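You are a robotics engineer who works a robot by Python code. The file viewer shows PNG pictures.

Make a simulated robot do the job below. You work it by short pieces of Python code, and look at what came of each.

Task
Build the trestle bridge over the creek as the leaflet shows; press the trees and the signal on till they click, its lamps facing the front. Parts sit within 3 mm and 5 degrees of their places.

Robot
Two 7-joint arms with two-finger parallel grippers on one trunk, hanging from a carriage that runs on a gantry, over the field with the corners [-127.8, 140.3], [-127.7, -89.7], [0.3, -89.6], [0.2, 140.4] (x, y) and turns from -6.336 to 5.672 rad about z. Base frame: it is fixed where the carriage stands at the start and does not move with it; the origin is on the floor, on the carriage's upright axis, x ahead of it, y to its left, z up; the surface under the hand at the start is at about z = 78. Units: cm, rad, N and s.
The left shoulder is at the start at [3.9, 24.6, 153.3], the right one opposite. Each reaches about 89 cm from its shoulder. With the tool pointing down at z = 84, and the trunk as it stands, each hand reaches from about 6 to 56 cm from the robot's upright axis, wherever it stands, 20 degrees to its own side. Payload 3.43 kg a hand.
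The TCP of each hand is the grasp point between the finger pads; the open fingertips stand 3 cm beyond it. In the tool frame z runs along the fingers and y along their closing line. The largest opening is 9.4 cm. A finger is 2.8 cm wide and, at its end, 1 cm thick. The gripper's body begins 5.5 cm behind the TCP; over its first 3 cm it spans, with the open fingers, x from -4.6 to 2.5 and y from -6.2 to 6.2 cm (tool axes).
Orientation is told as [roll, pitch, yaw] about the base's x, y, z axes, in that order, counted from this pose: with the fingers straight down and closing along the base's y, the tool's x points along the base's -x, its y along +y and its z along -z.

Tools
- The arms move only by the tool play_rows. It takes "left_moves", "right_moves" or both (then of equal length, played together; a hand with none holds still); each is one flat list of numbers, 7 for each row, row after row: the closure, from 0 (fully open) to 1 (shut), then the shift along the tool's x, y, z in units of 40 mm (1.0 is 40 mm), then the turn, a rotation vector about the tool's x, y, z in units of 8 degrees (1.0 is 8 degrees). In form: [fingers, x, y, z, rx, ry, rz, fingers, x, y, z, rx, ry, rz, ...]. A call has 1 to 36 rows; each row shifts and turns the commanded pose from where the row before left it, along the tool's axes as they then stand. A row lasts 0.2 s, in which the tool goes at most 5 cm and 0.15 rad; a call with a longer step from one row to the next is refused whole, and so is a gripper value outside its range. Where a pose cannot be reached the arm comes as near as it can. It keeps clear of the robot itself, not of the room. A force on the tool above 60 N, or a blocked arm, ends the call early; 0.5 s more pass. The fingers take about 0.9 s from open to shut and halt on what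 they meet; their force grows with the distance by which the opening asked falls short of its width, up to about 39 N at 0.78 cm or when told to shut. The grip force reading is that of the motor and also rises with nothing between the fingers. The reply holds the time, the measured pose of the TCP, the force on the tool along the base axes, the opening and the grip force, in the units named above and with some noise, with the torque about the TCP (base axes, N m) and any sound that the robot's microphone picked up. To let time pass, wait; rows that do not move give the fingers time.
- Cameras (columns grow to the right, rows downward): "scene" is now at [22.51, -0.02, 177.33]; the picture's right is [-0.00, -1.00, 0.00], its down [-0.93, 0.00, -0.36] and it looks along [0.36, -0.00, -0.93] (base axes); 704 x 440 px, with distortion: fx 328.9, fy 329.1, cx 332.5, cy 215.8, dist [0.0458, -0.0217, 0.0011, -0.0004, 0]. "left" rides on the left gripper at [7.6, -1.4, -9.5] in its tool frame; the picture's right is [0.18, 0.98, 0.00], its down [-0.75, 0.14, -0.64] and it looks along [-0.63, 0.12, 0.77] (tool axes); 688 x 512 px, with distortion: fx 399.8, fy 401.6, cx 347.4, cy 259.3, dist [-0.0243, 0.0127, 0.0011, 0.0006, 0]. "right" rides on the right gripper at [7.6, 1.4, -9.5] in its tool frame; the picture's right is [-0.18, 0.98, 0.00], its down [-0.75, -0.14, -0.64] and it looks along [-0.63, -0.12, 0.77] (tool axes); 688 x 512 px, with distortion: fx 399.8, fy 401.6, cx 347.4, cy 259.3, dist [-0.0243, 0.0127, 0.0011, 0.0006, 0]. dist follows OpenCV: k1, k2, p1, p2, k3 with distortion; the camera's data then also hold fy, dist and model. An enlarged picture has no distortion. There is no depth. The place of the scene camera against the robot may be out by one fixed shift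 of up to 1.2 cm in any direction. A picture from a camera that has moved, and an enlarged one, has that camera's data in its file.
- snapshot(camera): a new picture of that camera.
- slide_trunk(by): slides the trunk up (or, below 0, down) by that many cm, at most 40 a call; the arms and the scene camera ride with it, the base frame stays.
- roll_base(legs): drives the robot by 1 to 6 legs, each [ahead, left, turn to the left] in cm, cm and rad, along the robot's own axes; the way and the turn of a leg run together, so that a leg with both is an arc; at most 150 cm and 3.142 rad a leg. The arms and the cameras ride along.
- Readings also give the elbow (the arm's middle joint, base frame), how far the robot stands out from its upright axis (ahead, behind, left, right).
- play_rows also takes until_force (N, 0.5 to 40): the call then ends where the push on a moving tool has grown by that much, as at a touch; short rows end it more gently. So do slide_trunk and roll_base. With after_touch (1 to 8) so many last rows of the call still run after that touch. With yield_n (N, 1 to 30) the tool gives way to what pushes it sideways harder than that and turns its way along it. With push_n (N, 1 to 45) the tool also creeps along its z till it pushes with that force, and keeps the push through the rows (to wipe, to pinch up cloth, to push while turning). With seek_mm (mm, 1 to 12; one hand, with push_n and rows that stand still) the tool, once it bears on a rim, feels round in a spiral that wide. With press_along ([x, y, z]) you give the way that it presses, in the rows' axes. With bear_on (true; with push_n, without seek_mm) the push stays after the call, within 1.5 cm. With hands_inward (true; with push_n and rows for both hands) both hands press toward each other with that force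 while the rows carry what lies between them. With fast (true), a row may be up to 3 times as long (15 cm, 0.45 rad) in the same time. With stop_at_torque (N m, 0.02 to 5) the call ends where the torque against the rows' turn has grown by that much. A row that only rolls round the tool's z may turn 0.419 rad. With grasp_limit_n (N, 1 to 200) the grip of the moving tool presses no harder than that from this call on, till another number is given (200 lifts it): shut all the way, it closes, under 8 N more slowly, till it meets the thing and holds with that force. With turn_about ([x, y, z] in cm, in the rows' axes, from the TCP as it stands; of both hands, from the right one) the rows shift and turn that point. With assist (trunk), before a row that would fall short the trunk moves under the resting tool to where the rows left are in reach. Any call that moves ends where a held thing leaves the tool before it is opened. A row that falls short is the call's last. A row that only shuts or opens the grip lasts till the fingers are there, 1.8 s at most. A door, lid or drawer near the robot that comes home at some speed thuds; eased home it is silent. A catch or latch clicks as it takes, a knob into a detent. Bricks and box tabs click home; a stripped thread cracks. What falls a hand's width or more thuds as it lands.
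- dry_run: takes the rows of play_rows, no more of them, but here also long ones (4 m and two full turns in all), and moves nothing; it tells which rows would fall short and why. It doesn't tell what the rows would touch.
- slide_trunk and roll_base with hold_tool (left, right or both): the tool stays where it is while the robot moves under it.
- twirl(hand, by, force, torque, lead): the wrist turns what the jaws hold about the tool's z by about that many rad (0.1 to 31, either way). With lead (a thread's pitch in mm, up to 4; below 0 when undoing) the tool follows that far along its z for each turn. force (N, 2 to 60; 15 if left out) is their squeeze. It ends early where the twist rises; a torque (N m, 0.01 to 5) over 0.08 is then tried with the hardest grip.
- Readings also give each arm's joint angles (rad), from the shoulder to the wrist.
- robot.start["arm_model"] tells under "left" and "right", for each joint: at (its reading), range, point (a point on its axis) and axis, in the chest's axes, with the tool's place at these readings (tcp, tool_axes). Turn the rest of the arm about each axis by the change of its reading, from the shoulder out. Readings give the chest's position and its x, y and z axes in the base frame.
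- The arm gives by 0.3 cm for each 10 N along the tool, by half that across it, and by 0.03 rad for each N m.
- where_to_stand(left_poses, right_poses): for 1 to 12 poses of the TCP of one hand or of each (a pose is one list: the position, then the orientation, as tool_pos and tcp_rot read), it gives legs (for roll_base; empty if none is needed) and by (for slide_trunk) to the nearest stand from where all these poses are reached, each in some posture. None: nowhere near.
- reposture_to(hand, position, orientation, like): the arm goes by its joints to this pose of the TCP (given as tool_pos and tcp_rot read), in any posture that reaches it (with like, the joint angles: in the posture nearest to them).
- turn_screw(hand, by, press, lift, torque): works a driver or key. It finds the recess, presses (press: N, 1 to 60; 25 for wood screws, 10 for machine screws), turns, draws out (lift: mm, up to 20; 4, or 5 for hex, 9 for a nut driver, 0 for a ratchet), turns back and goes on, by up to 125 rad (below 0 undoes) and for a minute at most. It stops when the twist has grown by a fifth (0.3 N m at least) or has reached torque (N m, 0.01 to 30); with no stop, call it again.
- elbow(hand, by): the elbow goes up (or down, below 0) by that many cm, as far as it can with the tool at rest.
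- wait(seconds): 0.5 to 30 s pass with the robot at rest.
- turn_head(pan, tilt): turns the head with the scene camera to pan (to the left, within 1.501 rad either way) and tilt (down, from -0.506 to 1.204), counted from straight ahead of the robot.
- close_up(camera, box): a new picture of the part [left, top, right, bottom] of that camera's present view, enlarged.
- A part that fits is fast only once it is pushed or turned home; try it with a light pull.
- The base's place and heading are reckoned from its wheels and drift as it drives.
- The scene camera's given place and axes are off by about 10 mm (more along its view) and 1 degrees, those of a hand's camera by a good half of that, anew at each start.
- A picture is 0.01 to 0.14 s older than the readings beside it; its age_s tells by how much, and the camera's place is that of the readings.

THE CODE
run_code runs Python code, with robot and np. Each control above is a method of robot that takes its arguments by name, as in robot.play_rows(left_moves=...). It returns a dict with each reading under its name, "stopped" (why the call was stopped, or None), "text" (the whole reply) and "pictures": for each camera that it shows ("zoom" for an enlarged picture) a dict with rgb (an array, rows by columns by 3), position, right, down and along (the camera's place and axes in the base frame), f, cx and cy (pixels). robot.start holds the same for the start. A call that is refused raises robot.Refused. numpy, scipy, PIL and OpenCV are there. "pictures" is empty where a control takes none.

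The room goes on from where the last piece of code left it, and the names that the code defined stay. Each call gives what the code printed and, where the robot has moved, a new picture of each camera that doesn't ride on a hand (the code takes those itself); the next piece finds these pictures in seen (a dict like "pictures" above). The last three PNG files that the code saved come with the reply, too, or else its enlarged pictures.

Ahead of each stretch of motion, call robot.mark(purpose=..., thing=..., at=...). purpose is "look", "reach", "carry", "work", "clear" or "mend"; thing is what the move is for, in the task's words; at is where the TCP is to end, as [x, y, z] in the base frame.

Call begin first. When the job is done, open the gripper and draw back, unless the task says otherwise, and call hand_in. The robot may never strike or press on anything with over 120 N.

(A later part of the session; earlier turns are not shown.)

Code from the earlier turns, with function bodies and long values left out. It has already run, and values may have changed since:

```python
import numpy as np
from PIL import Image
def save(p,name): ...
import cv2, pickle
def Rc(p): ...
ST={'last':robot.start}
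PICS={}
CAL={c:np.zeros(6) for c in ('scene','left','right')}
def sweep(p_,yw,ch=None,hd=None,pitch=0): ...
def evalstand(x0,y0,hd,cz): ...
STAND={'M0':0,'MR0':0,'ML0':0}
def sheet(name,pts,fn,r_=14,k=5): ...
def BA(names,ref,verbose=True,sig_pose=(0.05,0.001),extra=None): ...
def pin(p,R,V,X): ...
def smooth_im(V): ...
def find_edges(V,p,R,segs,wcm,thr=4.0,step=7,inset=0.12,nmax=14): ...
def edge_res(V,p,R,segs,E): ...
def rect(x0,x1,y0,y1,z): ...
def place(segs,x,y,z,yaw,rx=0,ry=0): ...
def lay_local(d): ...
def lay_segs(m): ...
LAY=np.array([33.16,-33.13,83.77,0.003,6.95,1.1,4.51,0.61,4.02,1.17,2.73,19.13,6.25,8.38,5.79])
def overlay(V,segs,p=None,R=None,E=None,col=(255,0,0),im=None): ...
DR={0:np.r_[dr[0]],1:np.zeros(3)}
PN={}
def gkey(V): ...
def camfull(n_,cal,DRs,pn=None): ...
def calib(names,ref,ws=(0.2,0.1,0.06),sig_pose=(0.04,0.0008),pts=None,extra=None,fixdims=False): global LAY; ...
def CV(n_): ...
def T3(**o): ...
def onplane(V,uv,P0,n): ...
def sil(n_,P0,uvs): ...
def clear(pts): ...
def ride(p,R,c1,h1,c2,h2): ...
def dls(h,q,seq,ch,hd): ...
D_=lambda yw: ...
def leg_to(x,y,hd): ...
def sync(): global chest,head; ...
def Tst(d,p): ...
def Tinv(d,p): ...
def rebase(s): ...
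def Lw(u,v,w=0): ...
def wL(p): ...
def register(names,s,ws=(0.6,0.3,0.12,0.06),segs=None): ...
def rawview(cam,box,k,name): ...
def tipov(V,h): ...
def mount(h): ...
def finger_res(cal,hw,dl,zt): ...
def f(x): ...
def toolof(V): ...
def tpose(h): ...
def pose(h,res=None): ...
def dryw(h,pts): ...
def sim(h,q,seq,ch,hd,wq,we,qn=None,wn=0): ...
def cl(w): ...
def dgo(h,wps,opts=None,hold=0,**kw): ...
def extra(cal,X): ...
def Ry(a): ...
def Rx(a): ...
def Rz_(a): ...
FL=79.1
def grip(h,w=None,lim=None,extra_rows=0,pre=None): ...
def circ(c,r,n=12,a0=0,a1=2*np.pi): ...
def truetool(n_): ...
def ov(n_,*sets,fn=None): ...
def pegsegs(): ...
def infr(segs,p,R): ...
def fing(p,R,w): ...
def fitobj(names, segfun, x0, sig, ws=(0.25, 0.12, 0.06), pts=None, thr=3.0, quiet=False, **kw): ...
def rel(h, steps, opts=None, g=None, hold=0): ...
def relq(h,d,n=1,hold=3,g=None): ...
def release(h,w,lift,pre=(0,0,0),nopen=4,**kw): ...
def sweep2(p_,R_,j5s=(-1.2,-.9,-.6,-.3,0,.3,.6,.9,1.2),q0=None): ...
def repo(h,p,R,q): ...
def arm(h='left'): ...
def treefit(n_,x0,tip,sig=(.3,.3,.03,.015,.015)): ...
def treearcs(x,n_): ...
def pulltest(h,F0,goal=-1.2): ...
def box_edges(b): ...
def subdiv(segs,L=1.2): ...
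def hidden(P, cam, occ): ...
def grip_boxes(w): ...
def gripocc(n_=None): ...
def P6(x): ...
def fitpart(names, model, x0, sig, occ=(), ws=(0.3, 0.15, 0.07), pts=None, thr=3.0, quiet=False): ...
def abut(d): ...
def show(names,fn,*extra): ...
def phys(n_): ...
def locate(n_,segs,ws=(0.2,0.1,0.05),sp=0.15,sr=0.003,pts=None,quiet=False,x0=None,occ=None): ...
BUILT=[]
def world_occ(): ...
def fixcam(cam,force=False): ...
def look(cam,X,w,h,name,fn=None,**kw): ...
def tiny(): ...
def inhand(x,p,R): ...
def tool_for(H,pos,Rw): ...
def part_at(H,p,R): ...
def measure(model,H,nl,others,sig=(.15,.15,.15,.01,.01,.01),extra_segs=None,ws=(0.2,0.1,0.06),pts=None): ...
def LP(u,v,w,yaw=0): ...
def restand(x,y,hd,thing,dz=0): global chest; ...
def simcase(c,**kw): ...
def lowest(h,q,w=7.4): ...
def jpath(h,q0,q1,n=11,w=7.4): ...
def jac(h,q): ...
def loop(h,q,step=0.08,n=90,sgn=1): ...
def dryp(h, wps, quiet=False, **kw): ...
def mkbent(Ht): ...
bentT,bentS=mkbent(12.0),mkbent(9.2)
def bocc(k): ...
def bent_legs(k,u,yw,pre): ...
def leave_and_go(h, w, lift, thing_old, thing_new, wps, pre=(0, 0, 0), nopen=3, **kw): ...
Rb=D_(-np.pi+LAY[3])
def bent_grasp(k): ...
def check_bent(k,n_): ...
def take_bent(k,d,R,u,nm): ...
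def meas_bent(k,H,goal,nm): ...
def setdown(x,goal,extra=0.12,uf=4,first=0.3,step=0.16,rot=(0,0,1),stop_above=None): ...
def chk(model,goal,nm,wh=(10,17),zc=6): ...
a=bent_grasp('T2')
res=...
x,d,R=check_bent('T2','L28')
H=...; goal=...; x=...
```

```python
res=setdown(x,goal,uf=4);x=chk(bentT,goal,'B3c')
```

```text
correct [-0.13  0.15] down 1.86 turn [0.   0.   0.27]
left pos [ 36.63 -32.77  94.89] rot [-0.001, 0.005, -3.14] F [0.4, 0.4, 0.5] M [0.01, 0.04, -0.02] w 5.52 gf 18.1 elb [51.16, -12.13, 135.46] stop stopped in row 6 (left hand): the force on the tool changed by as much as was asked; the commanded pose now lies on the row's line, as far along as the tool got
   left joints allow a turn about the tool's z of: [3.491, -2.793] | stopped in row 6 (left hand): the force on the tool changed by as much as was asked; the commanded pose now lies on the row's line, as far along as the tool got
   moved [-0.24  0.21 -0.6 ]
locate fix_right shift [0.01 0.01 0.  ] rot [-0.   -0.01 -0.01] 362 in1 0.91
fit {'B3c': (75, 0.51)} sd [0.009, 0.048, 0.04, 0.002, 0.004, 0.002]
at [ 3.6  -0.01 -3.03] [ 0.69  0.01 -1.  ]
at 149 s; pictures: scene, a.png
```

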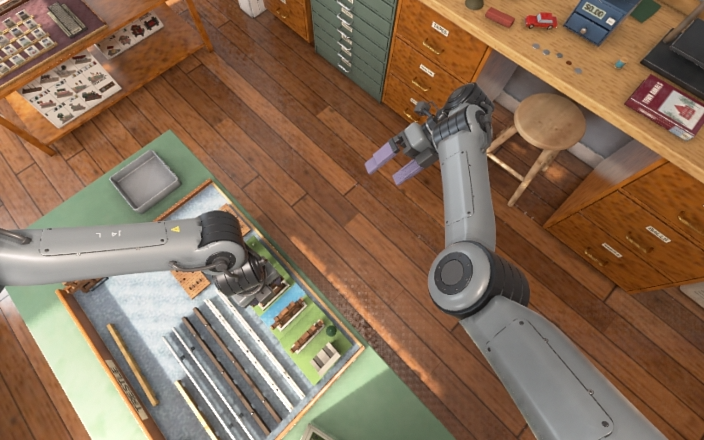

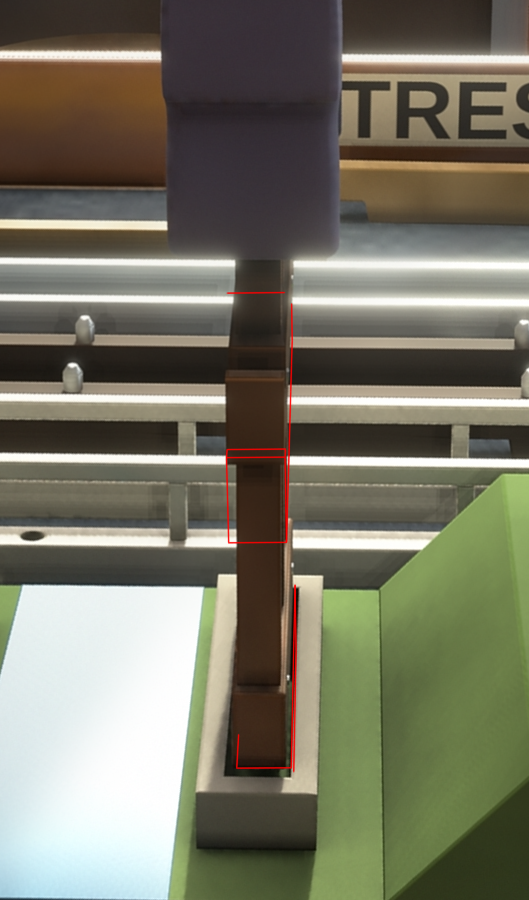

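```python
x=meas_bent('T2',H,goal,'B3d')
```

```text
locate B3dL shift [ 0.18 -0.11  0.08] rot [-0.05 -0.07  0.01] 111 in1 0.89
fit {'B3dL': (160, 0.76), 'B3dR': (135, 0.73)} sd [0.003, 0.008, 0.006, 0.001, 0.001, 0.0]
  predicted [ 3.5   0.12 -1.56] [ 0.37 -0.09 -0.04]  fitted [ 3.49  0.15 -1.6 ] [ 0.3   0.18 -0.12]
at 149 s; pictures: a.png
```

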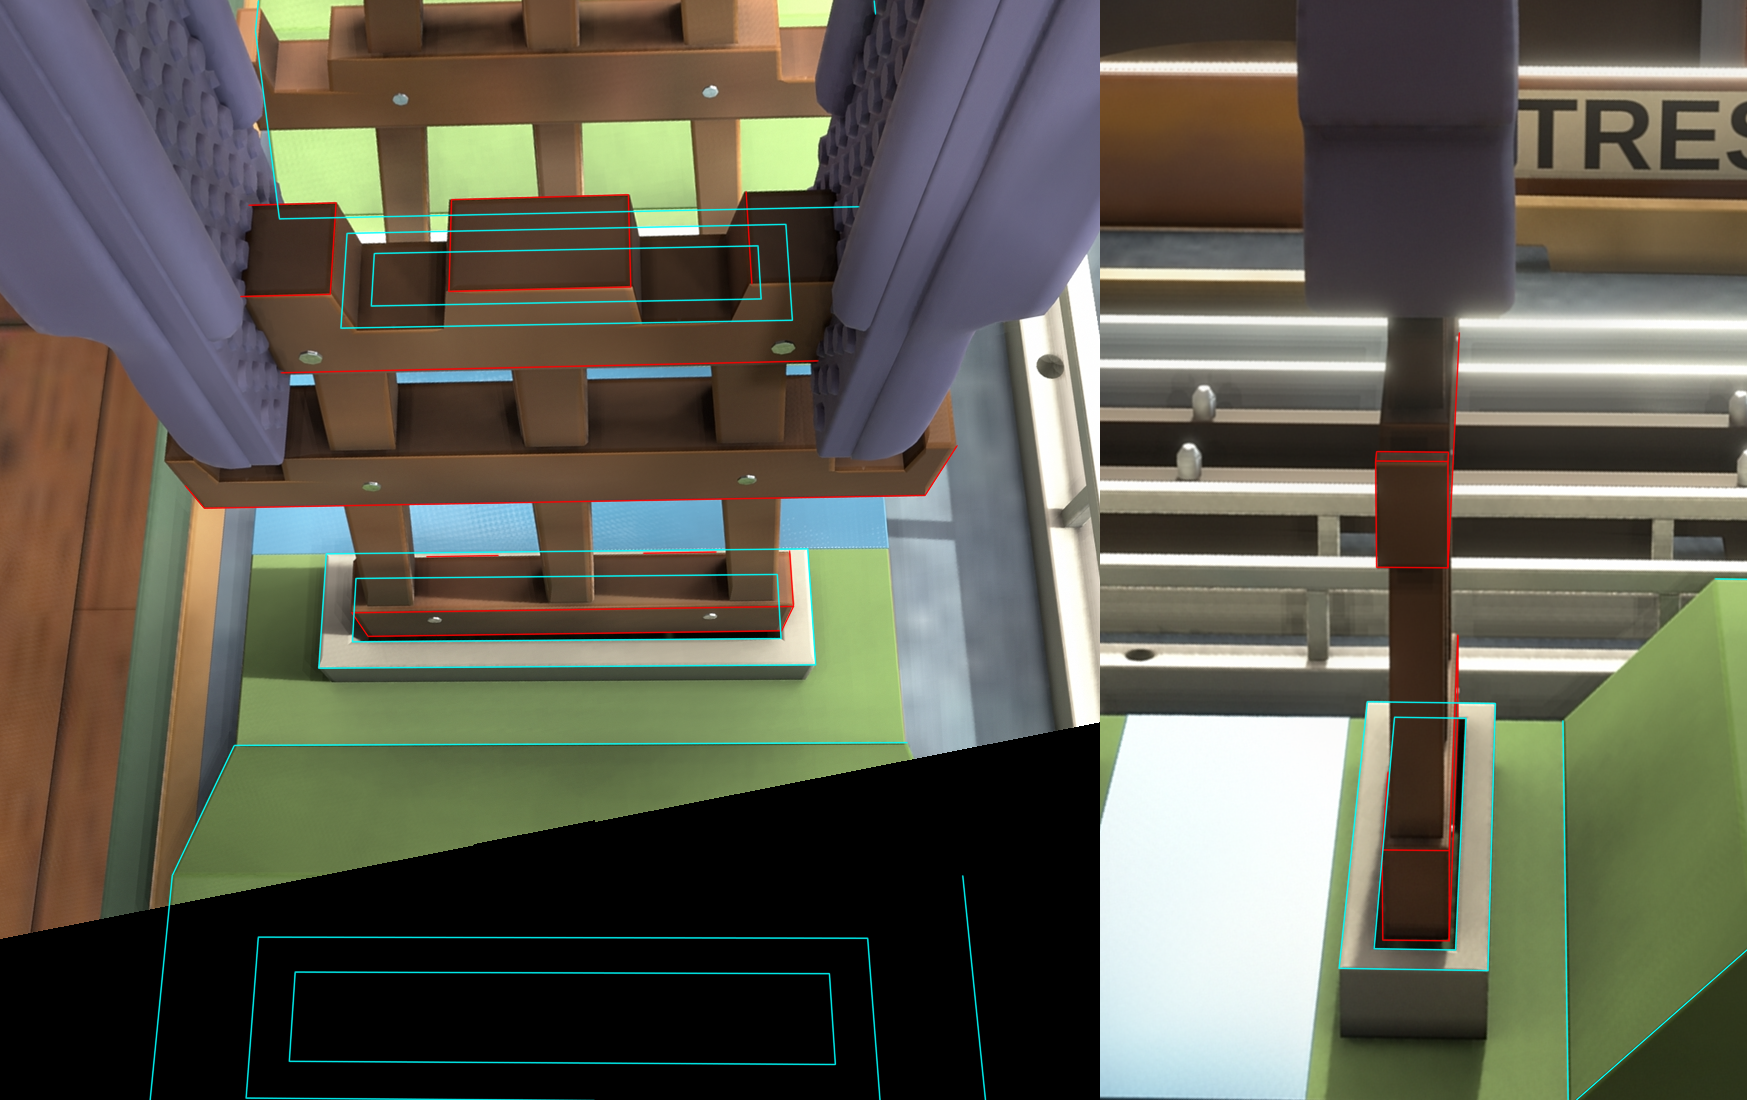

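```python
res=rel('left',[([0,-.11,0.03],2),([0,0,-1.35],8)],{'until_force':4},hold=1);x=chk(bentT,goal,'B3e')
```

```text
left pos [ 36.68 -32.82  94.85] rot [0.002, 0.008, -3.141] F [0.2, -0.1, -0.2] M [-0.06, 0.01, 0.01] w 5.52 gf 18.6 elb [51.24, -12.08, 135.32] stop stopped in row 5 (left hand): the force on the tool changed by as much as was asked; the commanded pose now lies on the row's line, as far along as the tool got
   left joints allow a turn about the tool's z of: [3.491, -2.793] | stopped in row 5 (left hand): the force on the tool changed by as much as was asked; the commanded pose now lies on the row's line, as far along as the tool got
   moved [ 0.05 -0.06 -0.05]
fit {'B3e': (77, 0.69)} sd [0.008, 0.049, 0.039, 0.001, 0.004, 0.002]
at [ 3.59 -0.   -2.85] [ 0.65  0.01 -0.65]
at 151 s; pictures: scene, a.png
```

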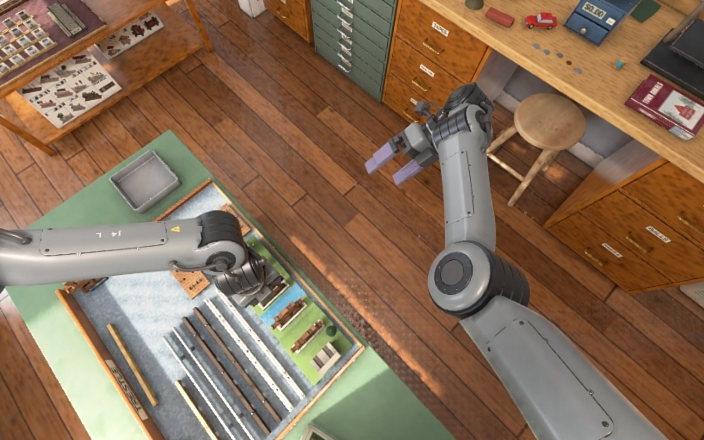

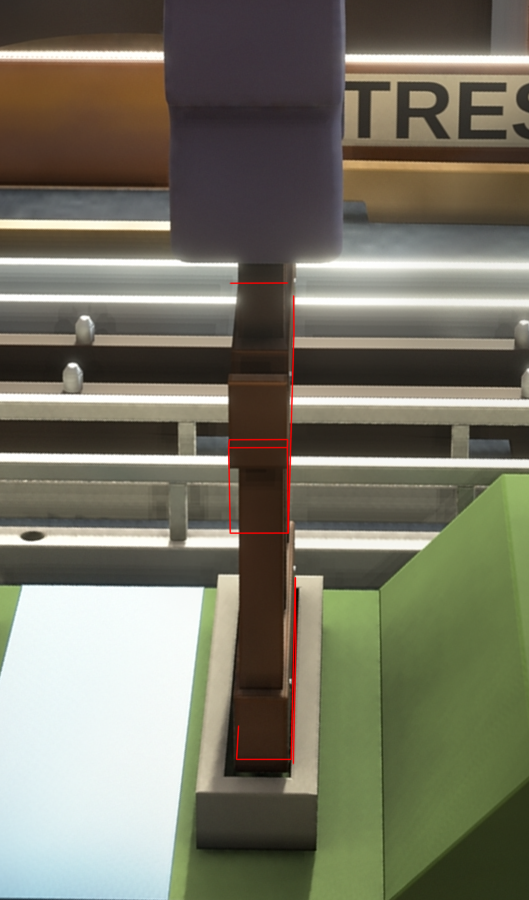

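```python
x=meas_bent('T2',H,goal,'B3f')
a=look('left',Lw(4,3.8,-1.6),3,3,'za',px=600,up=[-1,0,0]);b=look('left',Lw(4,-3.8,-1.6),3,3,'zb',px=600,up=[-1,0,0]);c=look('right',Lw(3.5,-3.8,-1.6),3,3,'zc2',px=600)
Image.fromarray(np.hstack([b['rgb'],a['rgb'],c['rgb']])).save('a.png')
```

```text
locate B3fL shift [ 0.19 -0.1   0.07] rot [-0.05 -0.05  0.  ] 112 in1 0.89
fit {'B3fL': (160, 0.52), 'B3fR': (135, 0.53)} sd [0.004, 0.008, 0.006, 0.001, 0.001, 0.001]
  predicted [ 3.56  0.06 -1.62] [ 0.35 -0.14 -0.1 ]  fitted [ 3.54  0.11 -1.65] [ 0.32  0.21 -0.14]
at 151 s; pictures: a.png
```

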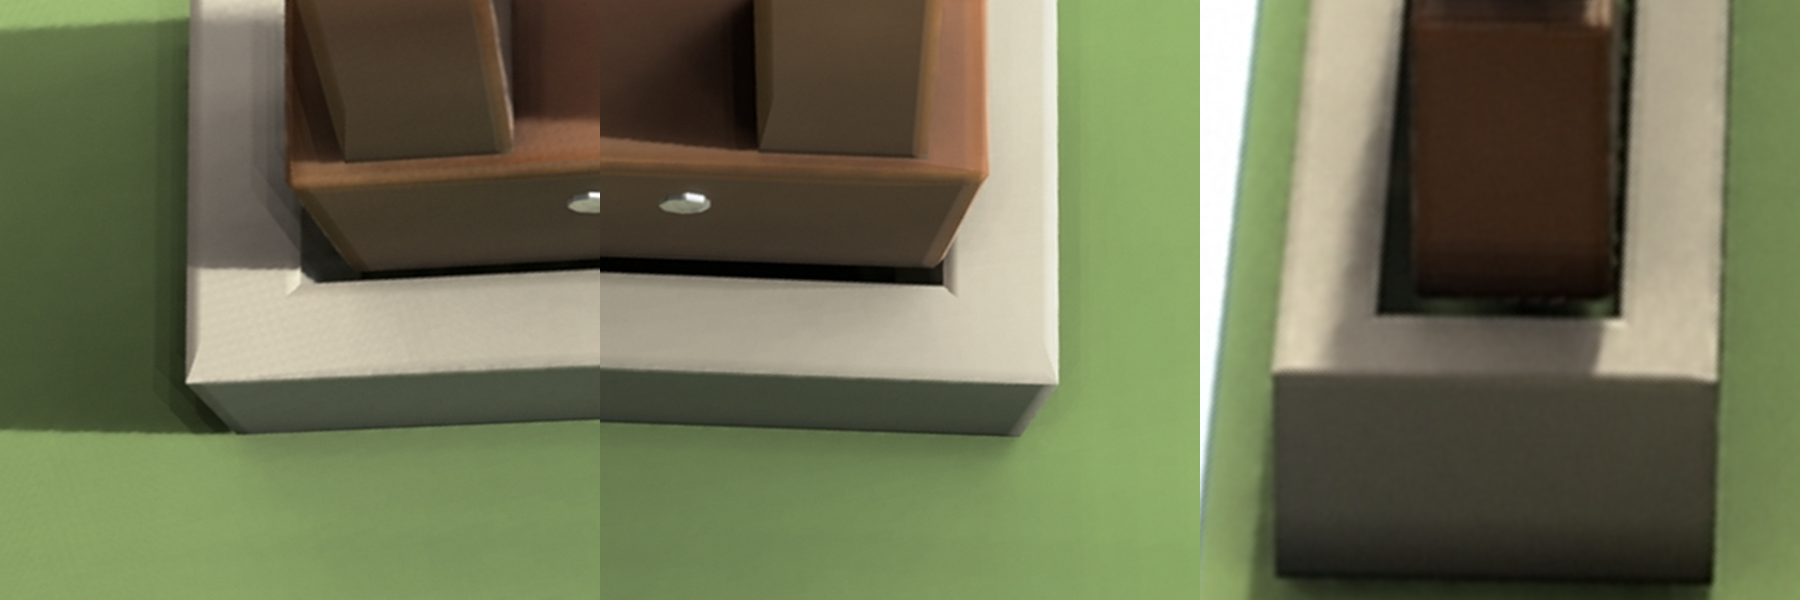

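```python
res=rel('left',[([-.02,-.13,0.1],2),([0,0,0],1),([0,0,-1.4],9)],{'until_force':4},hold=1);x=chk(bentT,goal,'B3g')
```

```text
left pos [ 36.68 -33.03  93.7 ] rot [0.0, 0.008, -3.143] F [-1.1, 0.1, 0.1] M [0.04, 0.01, 0.01] w 5.52 gf 18.3 elb [50.99, -12.42, 134.73] stop stopped in row 13 (left hand): the force on the tool changed by as much as was asked; the commanded pose now lies on the row's line, as far along as the tool got
   left joints allow a turn about the tool's z of: [3.491, -2.793] | stopped in row 13 (left hand): the force on the tool changed by as much as was asked; the commanded pose now lies on the row's line, as far along as the tool got
   moved [ 0.1  -0.16 -0.92]
fit {'B3g': (89, 0.6)} sd [0.008, 0.049, 0.042, 0.002, 0.004, 0.002]
at [ 3.58  0.01 -2.81] [ 0.29  0.16 -0.61]
at 154 s; pictures: scene, a.png
```

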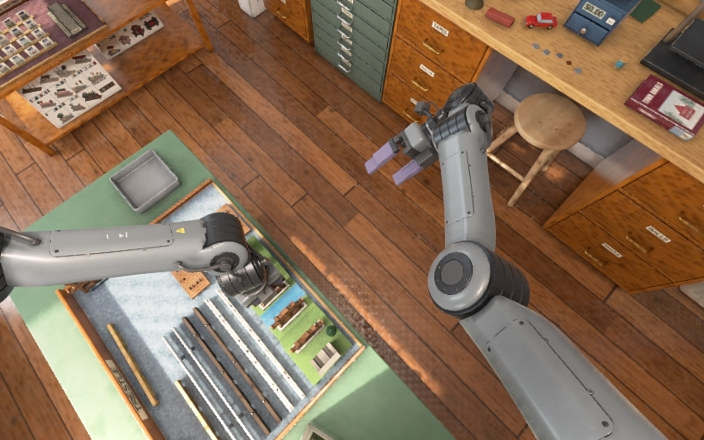

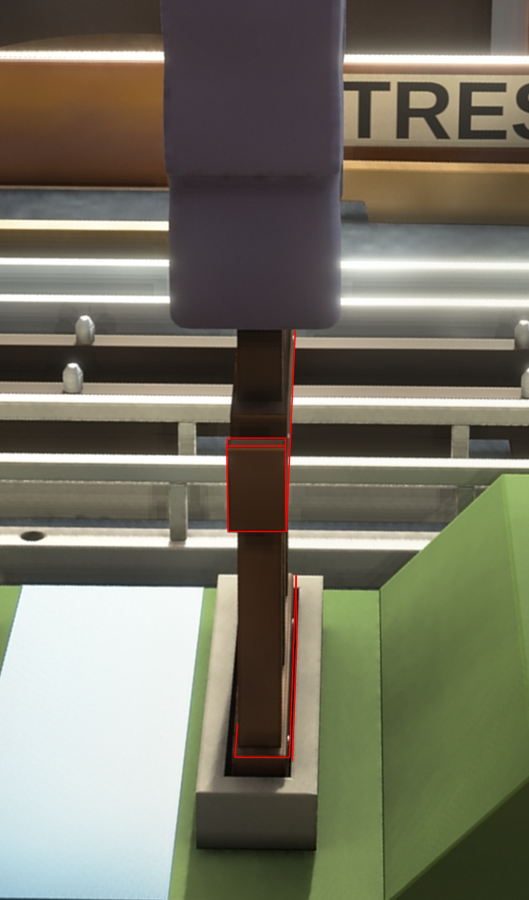

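```python
BUILT.append((np.r_[3.5,0,-2.8,0,0,0],bentT))
a=bent_grasp('S2')
res=leave_and_go('left',7.2,5.5,'tall bent','second short bent',[([50,-18,99.5],Rb,cl(7.2)),(a+[-.1,0.15,7.5],Rb,cl(7.2)),(a+[-.1,.15,0],Rb,cl(7.2))],blend=2.5)
x,d,R=check_bent('S2','L29')
if res and np.abs(d[:2]).max()<.8 and abs(d[2]-1)<.5:
    out=take_bent('S2',d,R,10.5,'B4')
    if out:H,goal=out;x=meas_bent('S2',H,goal,'B4')
```

```text
left pos [73.13 -0.83 88.96] rot [-0.002, 0.001, 3.14] F [0.6, -0.7, 0.8] M [0.03, 0.01, -0.03] w 7.22 gf 0.0 elb [49.93, 0.83, 134.46] stop None
   left joints allow a turn about the tool's z of: [2.443, -4.712]
   q [1.061, 0.997, -2.073, 0.735, -0.67, 0.41, -0.799] card clearance 36.2 tool [73.31 -0.81 89.08] chest z 145.77
fit {'L29': (153, 0.8)} sd [0.007, 0.01, 0.015, 0.001, 0.001, 0.001]
cap top in tool [-0.09 -0.06  0.8 ] yaw -0.09899644768787189 [ -0.04   0.22 179.92]
left pos [73.08 -0.7  89.2 ] rot [0.0, 0.003, 3.14] F [0.0, 0.0, 0.6] M [-0.02, -0.01, 0.02] w 5.5 gf 18.5 elb [50.26, 1.11, 134.4] stop None
   left joints allow a turn about the tool's z of: [2.443, -4.712]
fit {'B4a': (78, 0.46)} sd [0.014, 0.019, 0.032, 0.003, 0.002, 0.002]
in hand [ 0.2   0.08 10.26] [ 0.49 -0.36 -0.64]
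left pos [ 43.91 -33.12  95.44] rot [-0.004, -0.016, 3.132] F [0.2, -1.3, -0.4] M [0.02, -0.03, -0.01] w 5.5 gf 18.0 elb [51.89, -10.2, 136.93] stop None
   left joints allow a turn about the tool's z of: [3.316, -2.967]
   q [1.285, 0.723, -1.962, 1.74, -1.026, -0.288, 0.15] card clearance 36.2 tool [ 44.05 -33.01  95.47] chest z 145.76
locate fix_right shift [-0.    0.01  0.  ] rot [0. 0. 0.] 334 in1 0.90
locate B4L shift [ 0.08  0.11 -0.09] rot [-0.06  0.08  0.08] 64 in1 0.98
fit {'B4L': (113, 0.41), 'B4R': (98, 0.43)} sd [0.005, 0.013, 0.006, 0.001, 0.001, 0.001]
  predicted [10.77  0.1   1.6 ] [ 0.34 -0.18  0.28]  fitted [10.71  0.19  1.59] [-0.39  0.15 -0.39]
at 166 s; pictures: scene, c.png, a.png
```

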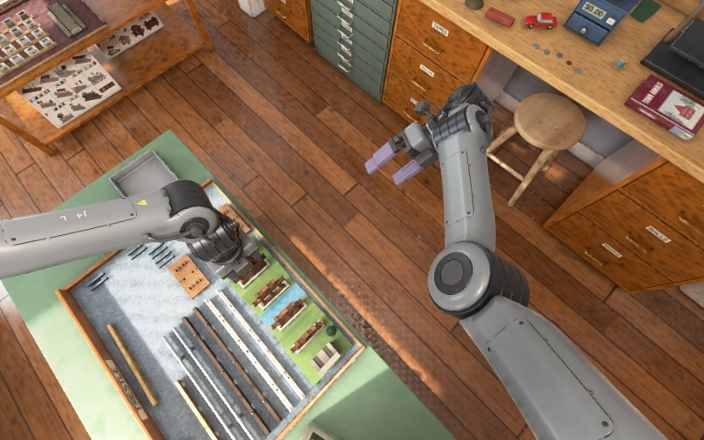

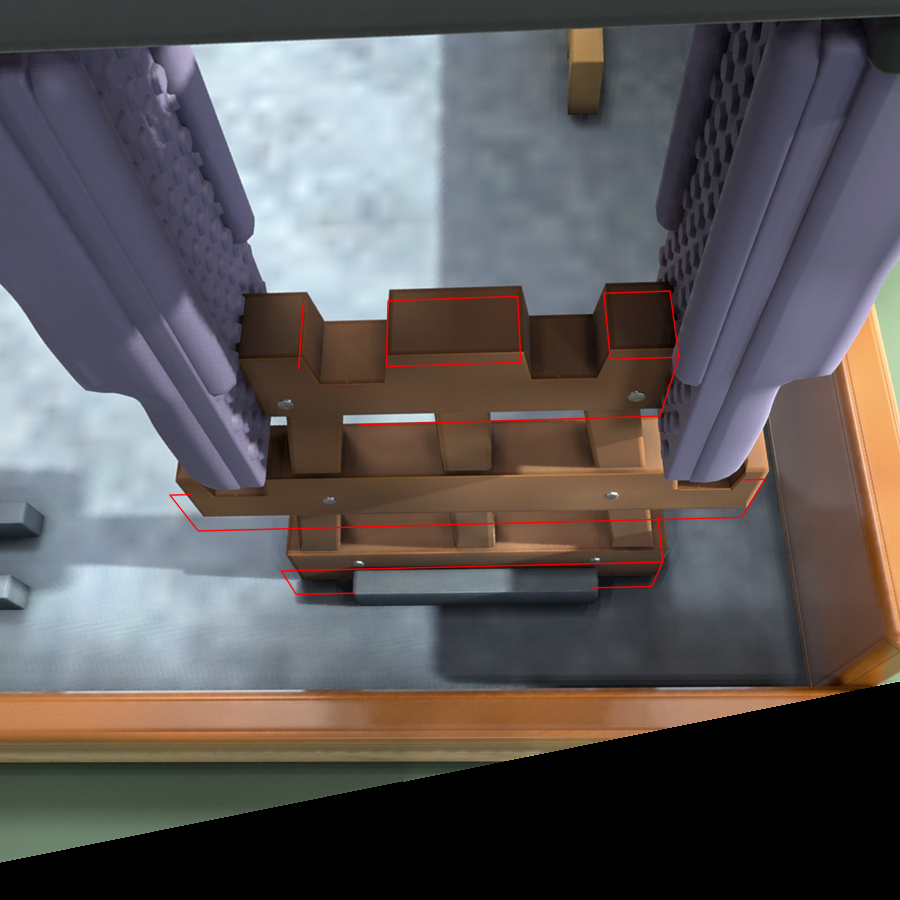

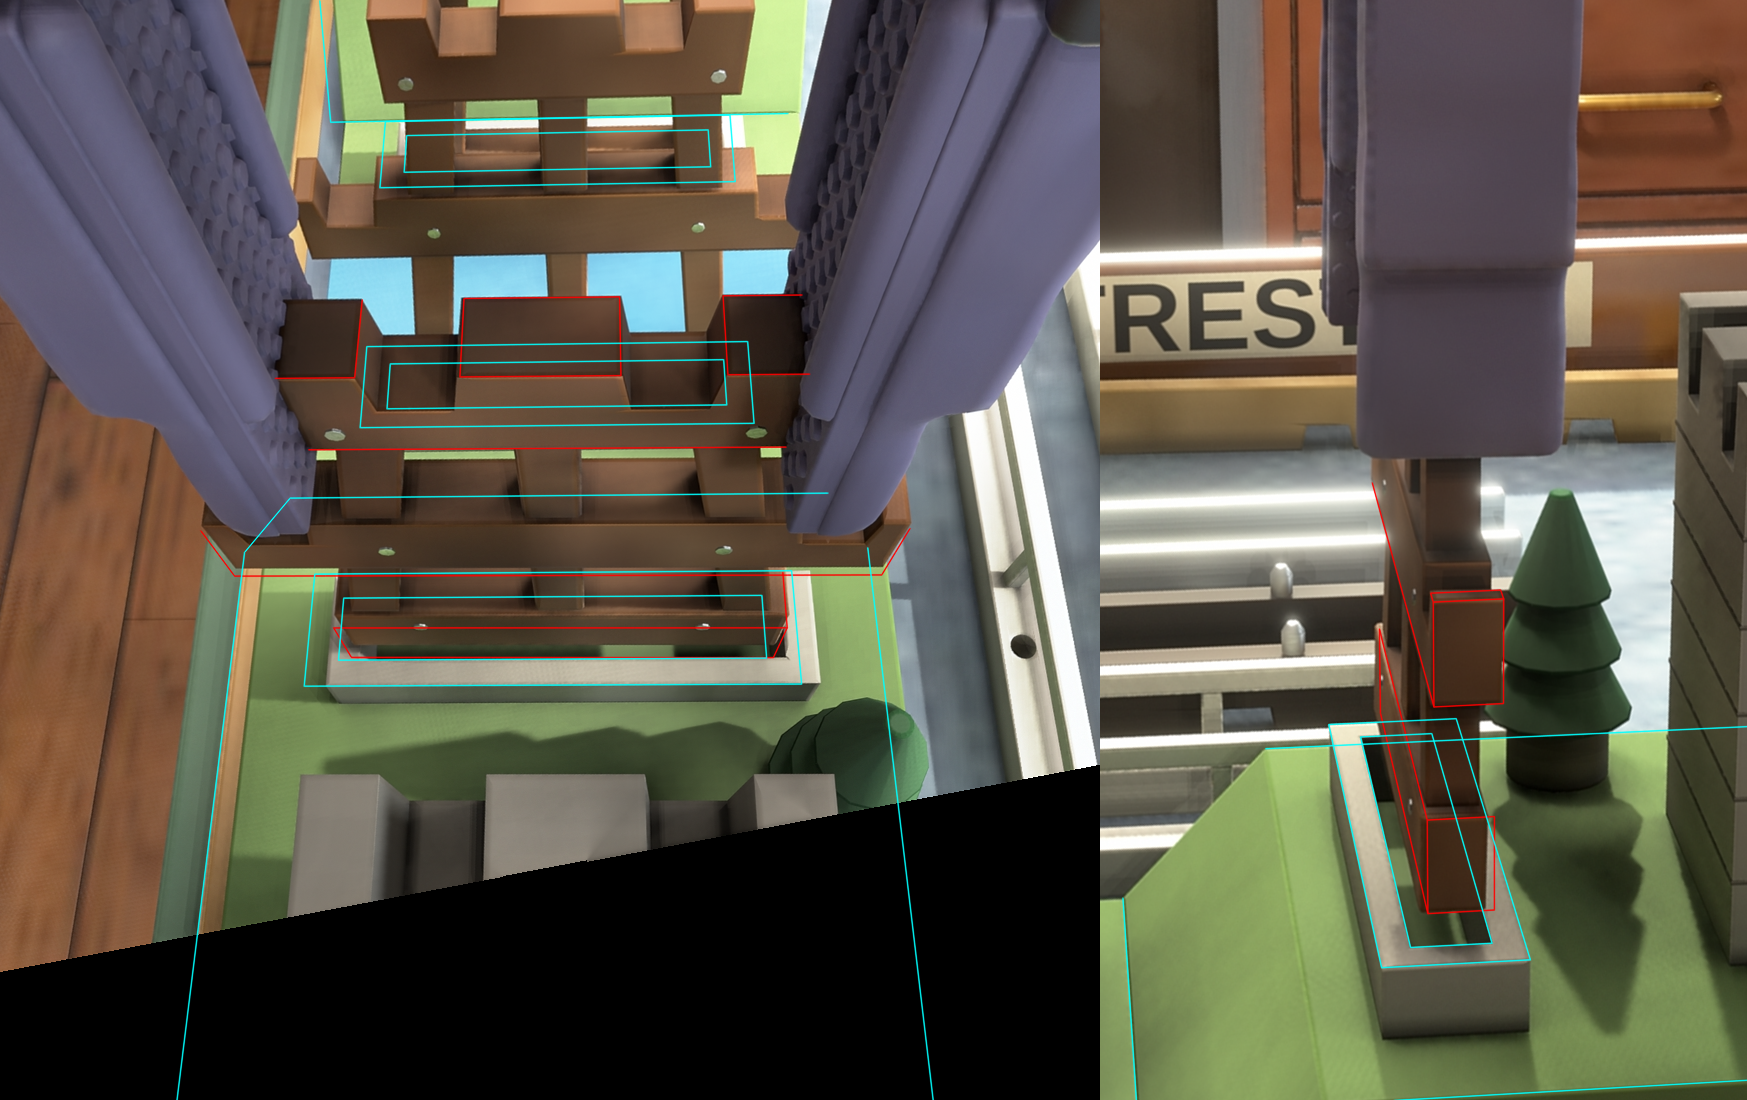

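```python
def grads(V):
    if 'gx' not in V:
        im=cv2.GaussianBlur(V['rgb'].astype(np.float32),(0,0),1.6);V['gx']=cv2.Sobel(im,cv2.CV_32F,1,0)/8;V['gy']=cv2.Sobel(im,cv2.CV_32F,0,1)/8
    return V['gx'],V['gy']
def escore(V,p,R,S,cap=5.0):
    gx,gy=grads(V);Hh,W=gx.shape[:2];a=pin(p,R,V,S[:,0]);b=pin(p,R,V,S[:,1]);t=b-a;L_=np.linalg.norm(t,axis=1)+1e-6;t/=L_[:,None];m=np.round((a+b)/2).astype(int)
    ok=(m[:,0]>=0)&(m[:,0]<W)&(m[:,1]>=0)&(m[:,1]<Hh);m,t=m[ok],t[ok]
    g=np.linalg.norm(-gx[m[:,1],m[:,0]]*t[:,1:]+gy[m[:,1],m[:,0]]*t[:,:1],axis=1);g2=np.linalg.norm(gx[m[:,1],m[:,0]]*t[:,:1]+gy[m[:,1],m[:,0]]*t[:,1:],axis=1)
    w=np.where(abs(t[:,0])>.7,0,1);s=np.clip(g-g2,0,cap)
    return sum(s[w==k].sum()/np.sqrt(max((w==k).sum(),20)) for k in (0,1))
def coarse(views,r=0.45,st=0.04,axes=None):
    # views: list of (V,p,R,segs); best shift of the segments in base axes
    Ss=[subdiv(s,0.25) for *_,s in views];R0_=views[0][2];ax=np.array([R0_[:,0],R0_[:,1]]) if axes is None else np.array(axes,float);best=(-1,None);g=np.arange(-r,r+1e-6,st)
    for i in g:
        for j in g:
            d=i*ax[0]+j*ax[1];sc=sum(escore(V,p-d,R,S) for (V,p,R,_),S in zip(views,Ss))*(1-0.15*(i*i+j*j)/(r*r))
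            if sc>best[0]:best=(sc,d)
    return best[1]
def visible(segs,cam,occ,L=1.5):
    s=subdiv(segs,L);return s[~(hidden(s[:,0]*.8+s[:,1]*.2,cam,occ)|hidden(s[:,0]*.2+s[:,1]*.8,cam,occ))]
def built_segs():
    return [infr(m([])[0],*P6(np.r_[Lw(*x[:3]),x[3]+LAY[3],x[4:6]])) for x,m in BUILT]
def locate2(n_,segs,occ,r=.45,**kw):
    V=PICS[n_];k=gkey(V);PN.pop(k,None);p,R=camfull(n_,CAL,DR);s=visible(segs,p,occ);uv=pin(p,R,V,s.mean(1));Hh,W=V['rgb'].shape[:2]
    s=s[(uv[:,0]>0)&(uv[:,0]<W)&(uv[:,1]>0)&(uv[:,1]<Hh)&((s.mean(1)-p)@R[:,2]>2)]
    d=coarse([(V,p,R,s)],r);PN[k]=np.r_[V['rawR'].T@(-d),0,0,0];return locate(n_,s,ws=(.1,.06),occ=occ,**kw)
def fitpart2(names,model,x0,sig,occ=(),r=.4,axes=None,**kw):
    x=np.array(x0,float);ed,bx=model(x[6:]);vs=[]
    for n_ in names:
        p,R=camfull(n_,CAL,DR,PN.get(gkey(PICS[n_])));vs.append((PICS[n_],p,R,visible(infr(ed,*P6(x)),p,[(*P6(x),bx,.02)]+list(occ))))
    x[:3]+=coarse(vs,r,axes=[[1,0,0],[0,1,0]] if axes is None else axes)
    kw.setdefault('ws',(.13,.08,.05));return fitpart(names,model,x,sig,occ=occ,**kw)
def measure(model,H,nl,others,sig=(.15,.15,.15,.01,.01,.01),use_built=True,r=.3):
    PN.pop(gkey(PICS[nl]),None);p,R=truetool(nl);x=part_at(H,p,R);occ=world_occ()
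    sg=np.concatenate([lay_segs(LAY)]+(built_segs() if use_built else []))
    locate2(nl,sg,occ+[gripocc(),(*P6(x),model([])[1],-.1)])
    p,R=truetool(nl);x0=part_at(H,p,R)
    x=fitpart2([nl]+others,model,x0,sig,occ=occ+[(p,R,grip_boxes(ST['last']['left_grip_width']),-.1)],r=r)
    print('  predicted',wL(x0[:3]),np.degrees(x0[3:]-[LAY[3],0,0]),' fitted',wL(x[:3]),np.degrees(x[3:]-[LAY[3],0,0]));return x,p,R
x=fitpart2(['B4a'],bentS,[73.46,-0.98,FL,LAY[3],0,0],[.3,.3,.15,.015,.005,.005],occ=[(*truetool('B4a'),grip_boxes(5.5),-.1)]);H=inhand(x,*truetool('B4a'));print(H[0],np.degrees(x[3:]))
x,p,R=measure(bentS,H,'B4L',['B4R'],use_built=False);show(['B4L','B4R'],'a.png',lay_segs(LAY))
```

```text
fit {'B4a': (143, 0.81)} sd [0.007, 0.008, 0.021, 0.001, 0.001, 0.001]
[-0.08 -0.03 10.18] [-0.21  0.07  0.36]
locate B4L shift [ 0.05 -0.21  0.03] rot [-0.19 -0.1   0.11] 129 in1 0.91
fit {'B4L': (152, 0.68), 'B4R': (125, 0.8)} sd [0.003, 0.008, 0.005, 0.001, 0.001, 0.001]
  predicted [10.53 -0.15  1.78] [-0.34  0.1   1.1 ]  fitted [10.55 -0.14  1.79] [-0.58  0.45  1.06]
at 166 s; pictures: a.png
```

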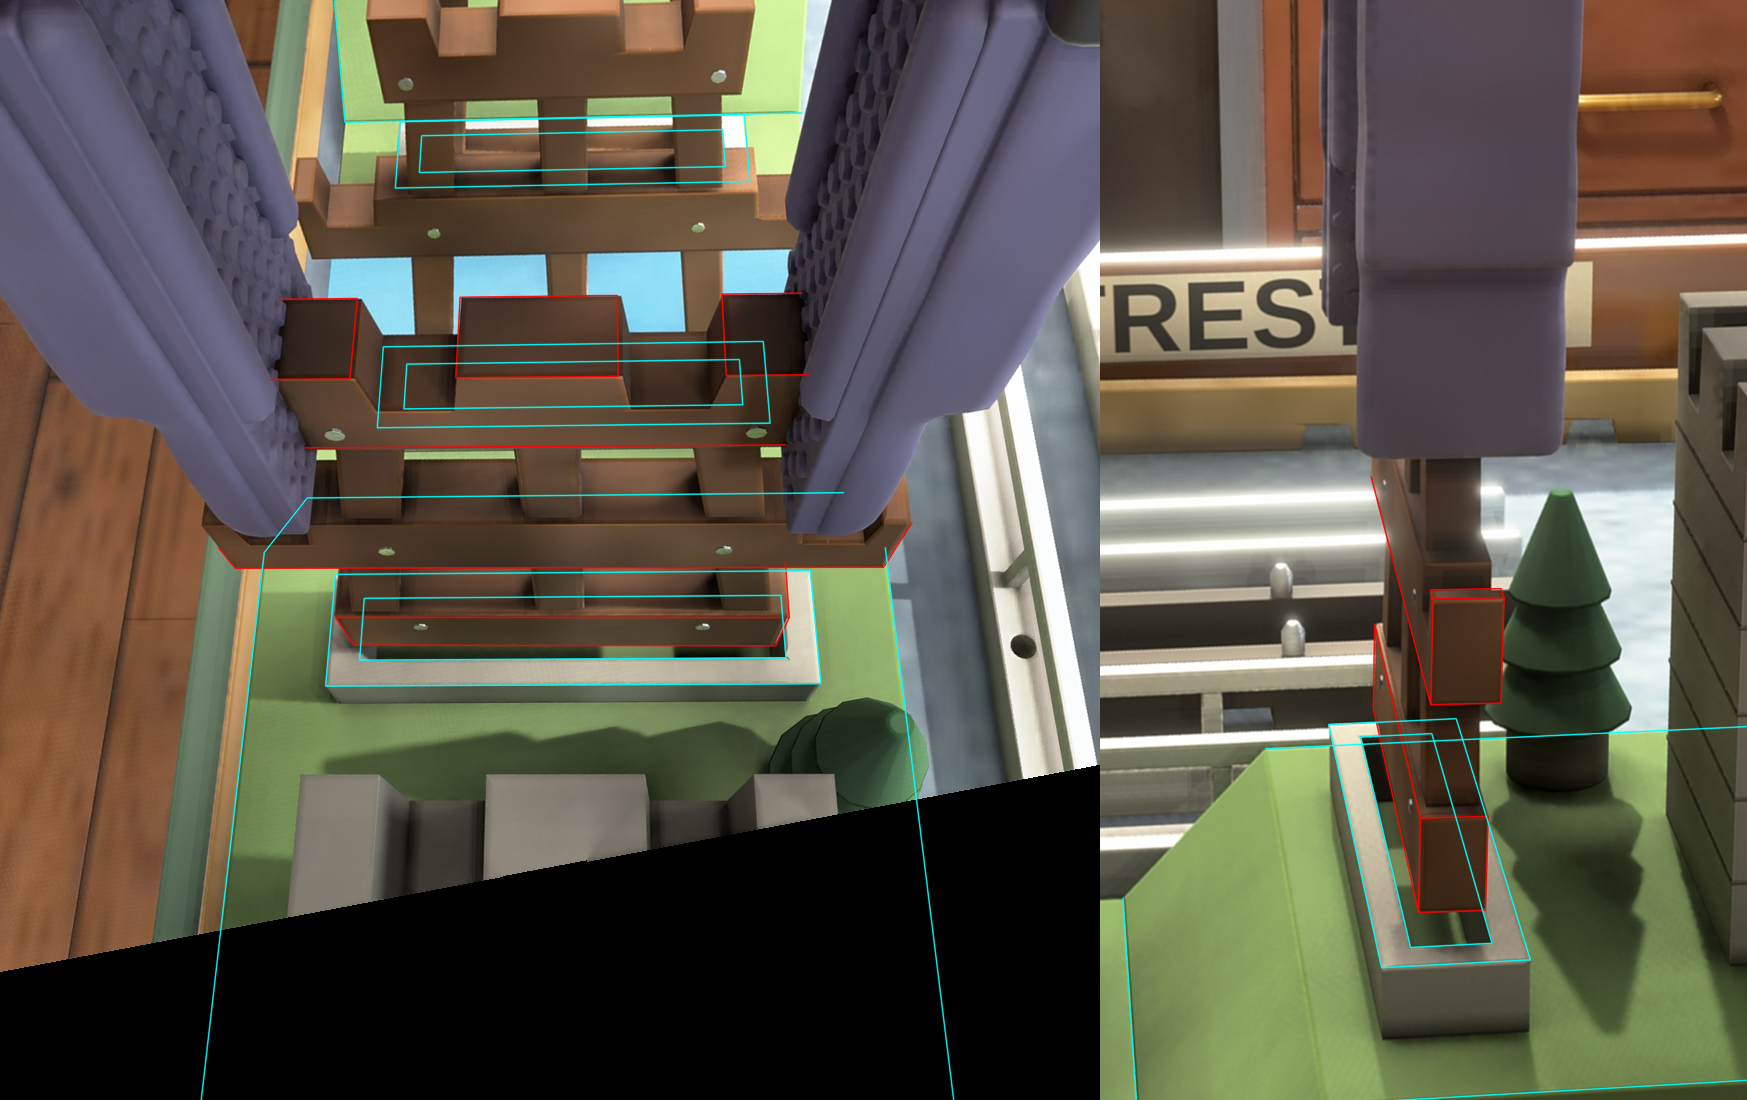

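```python
import inspect
robot.mark(purpose='carry',thing='short bent',at=(pose('left')[0]+[0,0,-1.8]).tolist())
xx=x.copy(); xx[:2]=goal[:2]+0.8*(x[:2]-goal[:2])
r=setdown(xx,goal,uf=4,rot=(0,0.6,0.7))
x2=chk(bentS,goal,'s4c',(10,14),5)
```

```text
correct [-0.15  0.11] down 1.79 turn [-0.   -0.63  0.41]
left pos [ 43.77 -33.14  93.68] rot [-0.002, -0.002, 3.132] F [0.0, -0.7, 0.5] M [-0.05, -0.02, 0.03] w 5.5 gf 18.6 elb [51.61, -10.05, 135.86] stop stopped in row 14 (left hand): the force on the tool changed by as much as was asked; the commanded pose now lies on the row's line, as far along as the tool got
   left joints allow a turn about the tool's z of: [3.316, -2.967] | stopped in row 14 (left hand): the force on the tool changed by as much as was asked; the commanded pose now lies on the row's line, as far along as the tool got
   moved [-0.27  0.06 -1.83]
fit {'s4c': (74, 0.64)} sd [0.012, 0.048, 0.034, 0.002, 0.004, 0.003]
at [10.44  0.    0.01] [0.02 0.09 0.2 ]
at 170 s; pictures: scene, a.png
```

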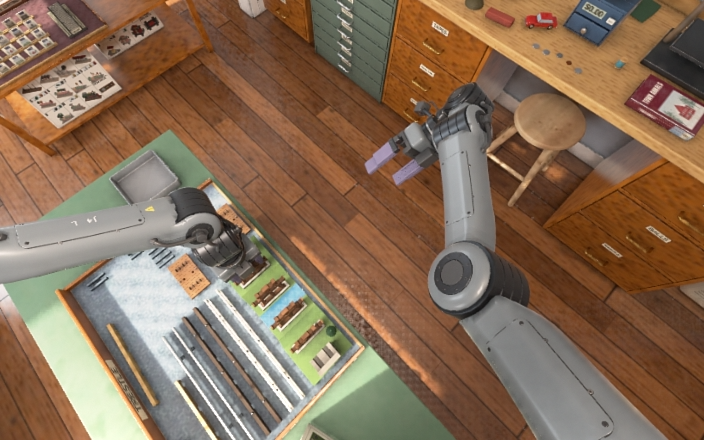

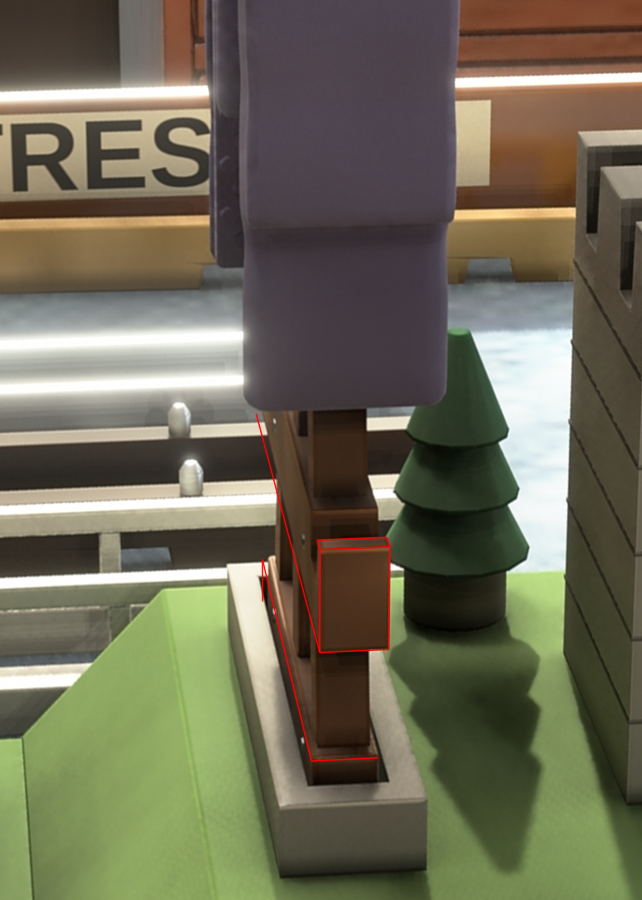

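```python
BUILT.append((np.r_[10.5,0,0,0,0,0],bentS))
print(list(PICS.keys()))
from PIL import Image
for k in ['ML','SLP','RLP','M0','S4','L3']:
    v=PICS[k]
    print(k, type(v), (v['rgb'].shape, np.round(v['position'],1)) if isinstance(v,dict) else getattr(v,'shape',None), STAND.get(k))
save(PICS['ML'],'a.png')
```

```text
['M0', 'MR0', 'ML0', 'M1', 'M1a', 'ML', 'MR1', 'ML1', 'ML2', 'R2', 'S2', 'R2t', 'R2a', 'S2a', 'zc', 'RL', 'Sg', 'Sg2', 'R3', 'S3', 'L3', 'FLa', 'FLb', 'FRa', 'FRb', 'L4', 'R4', 'S4', 'Rg', 'S4t', 'L5', 'R5', 'L6', 'R6', 'L7', 'R7', 'S7', 'R8', 'L8', 'R9', 'R9t', 'S9t', 'L10', 'R10', 'L11', 'R11', 'L12', 'R12', 'L13', 'R13', 'R14', 'R15', 'RA', 'SA', 'RB', 'SB', 'R16', 'S16', 'L17', 'L18', 'L19', 'fix_right', 'R19', 'R20', 'R21', 'fix_scene', 'S21', 'right_st3', 'scene_st3', 'SBE', 'SLP', 'RBE', 'RLP', 'L22', 'L23', 'L24', 'R24', 'R25', 'L26', 'R26', 'S26', 'B1a', 'B1L', 'B1R', 'B1c', 'L27', 'B2a', 'B2L', 'B2R', 'B2c', 'L28', 'B3a', 'B3L', 'B3R', 'B3c', 'B3dL', 'B3dR', 'B3e', 'B3fL', 'B3fR', 'za', 'zb', 'zc2', 'B3g', 'L29', 'B4a', 'B4L', 'B4R', 's4c']
ML <class 'dict'> ((1170, 1530, 3), array([ 35. , -76.1, 100.2])) 1
SLP <class 'dict'> ((1800, 1408, 3), array([ 16.5, -37.8, 169.2])) 3
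RLP <class 'dict'> ((545, 2000, 3), array([ 38.3, -81.6, 107.7])) 3
M0 <class 'dict'> ((1430, 1155, 3), array([ 22.5,  -0. , 177.3])) 0
S4 <class 'dict'> ((1400, 1034, 3), array([ 22.3, -57.5, 169.2])) 2
L3 <class 'dict'> ((1200, 1200, 3), array([ 34.9, -36.4, 111.5])) 2
at 170 s; pictures: a.png
```

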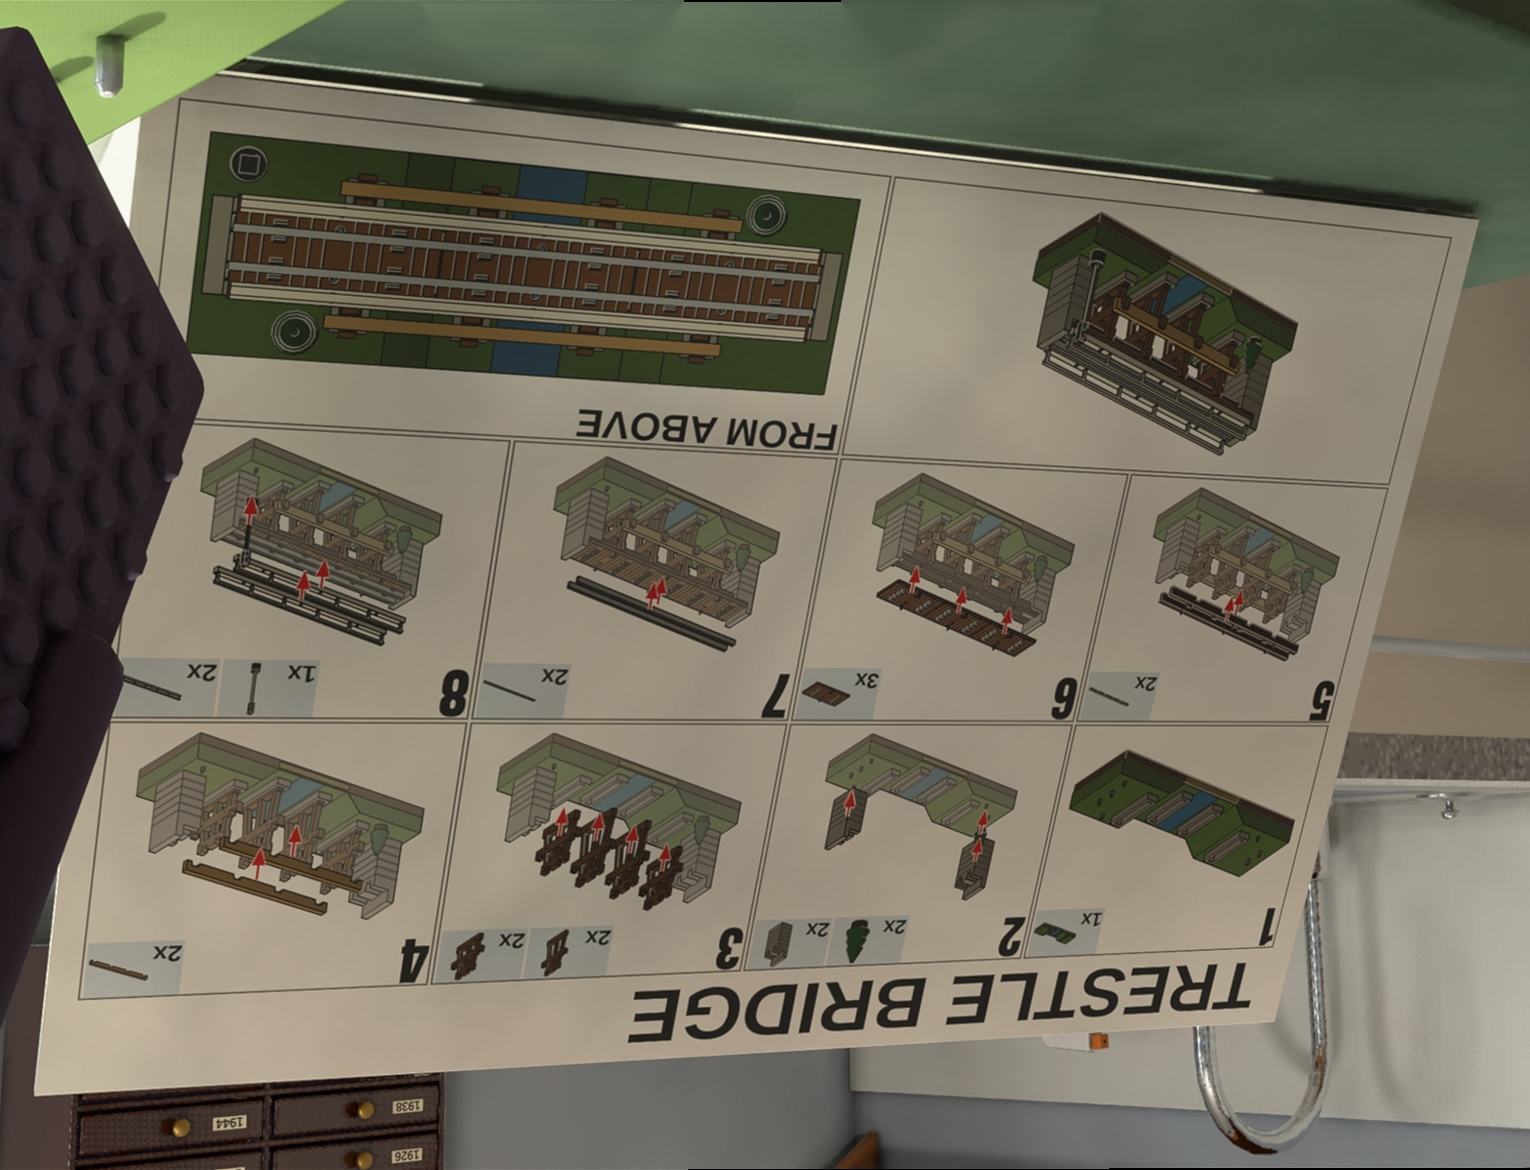

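```python
save(PICS['SLP'],'a.png');save(PICS['RLP'],'b.png');save(PICS['M0'],'c.png')
```

```text
at 170 s; pictures: a.png, b.png, c.png
```

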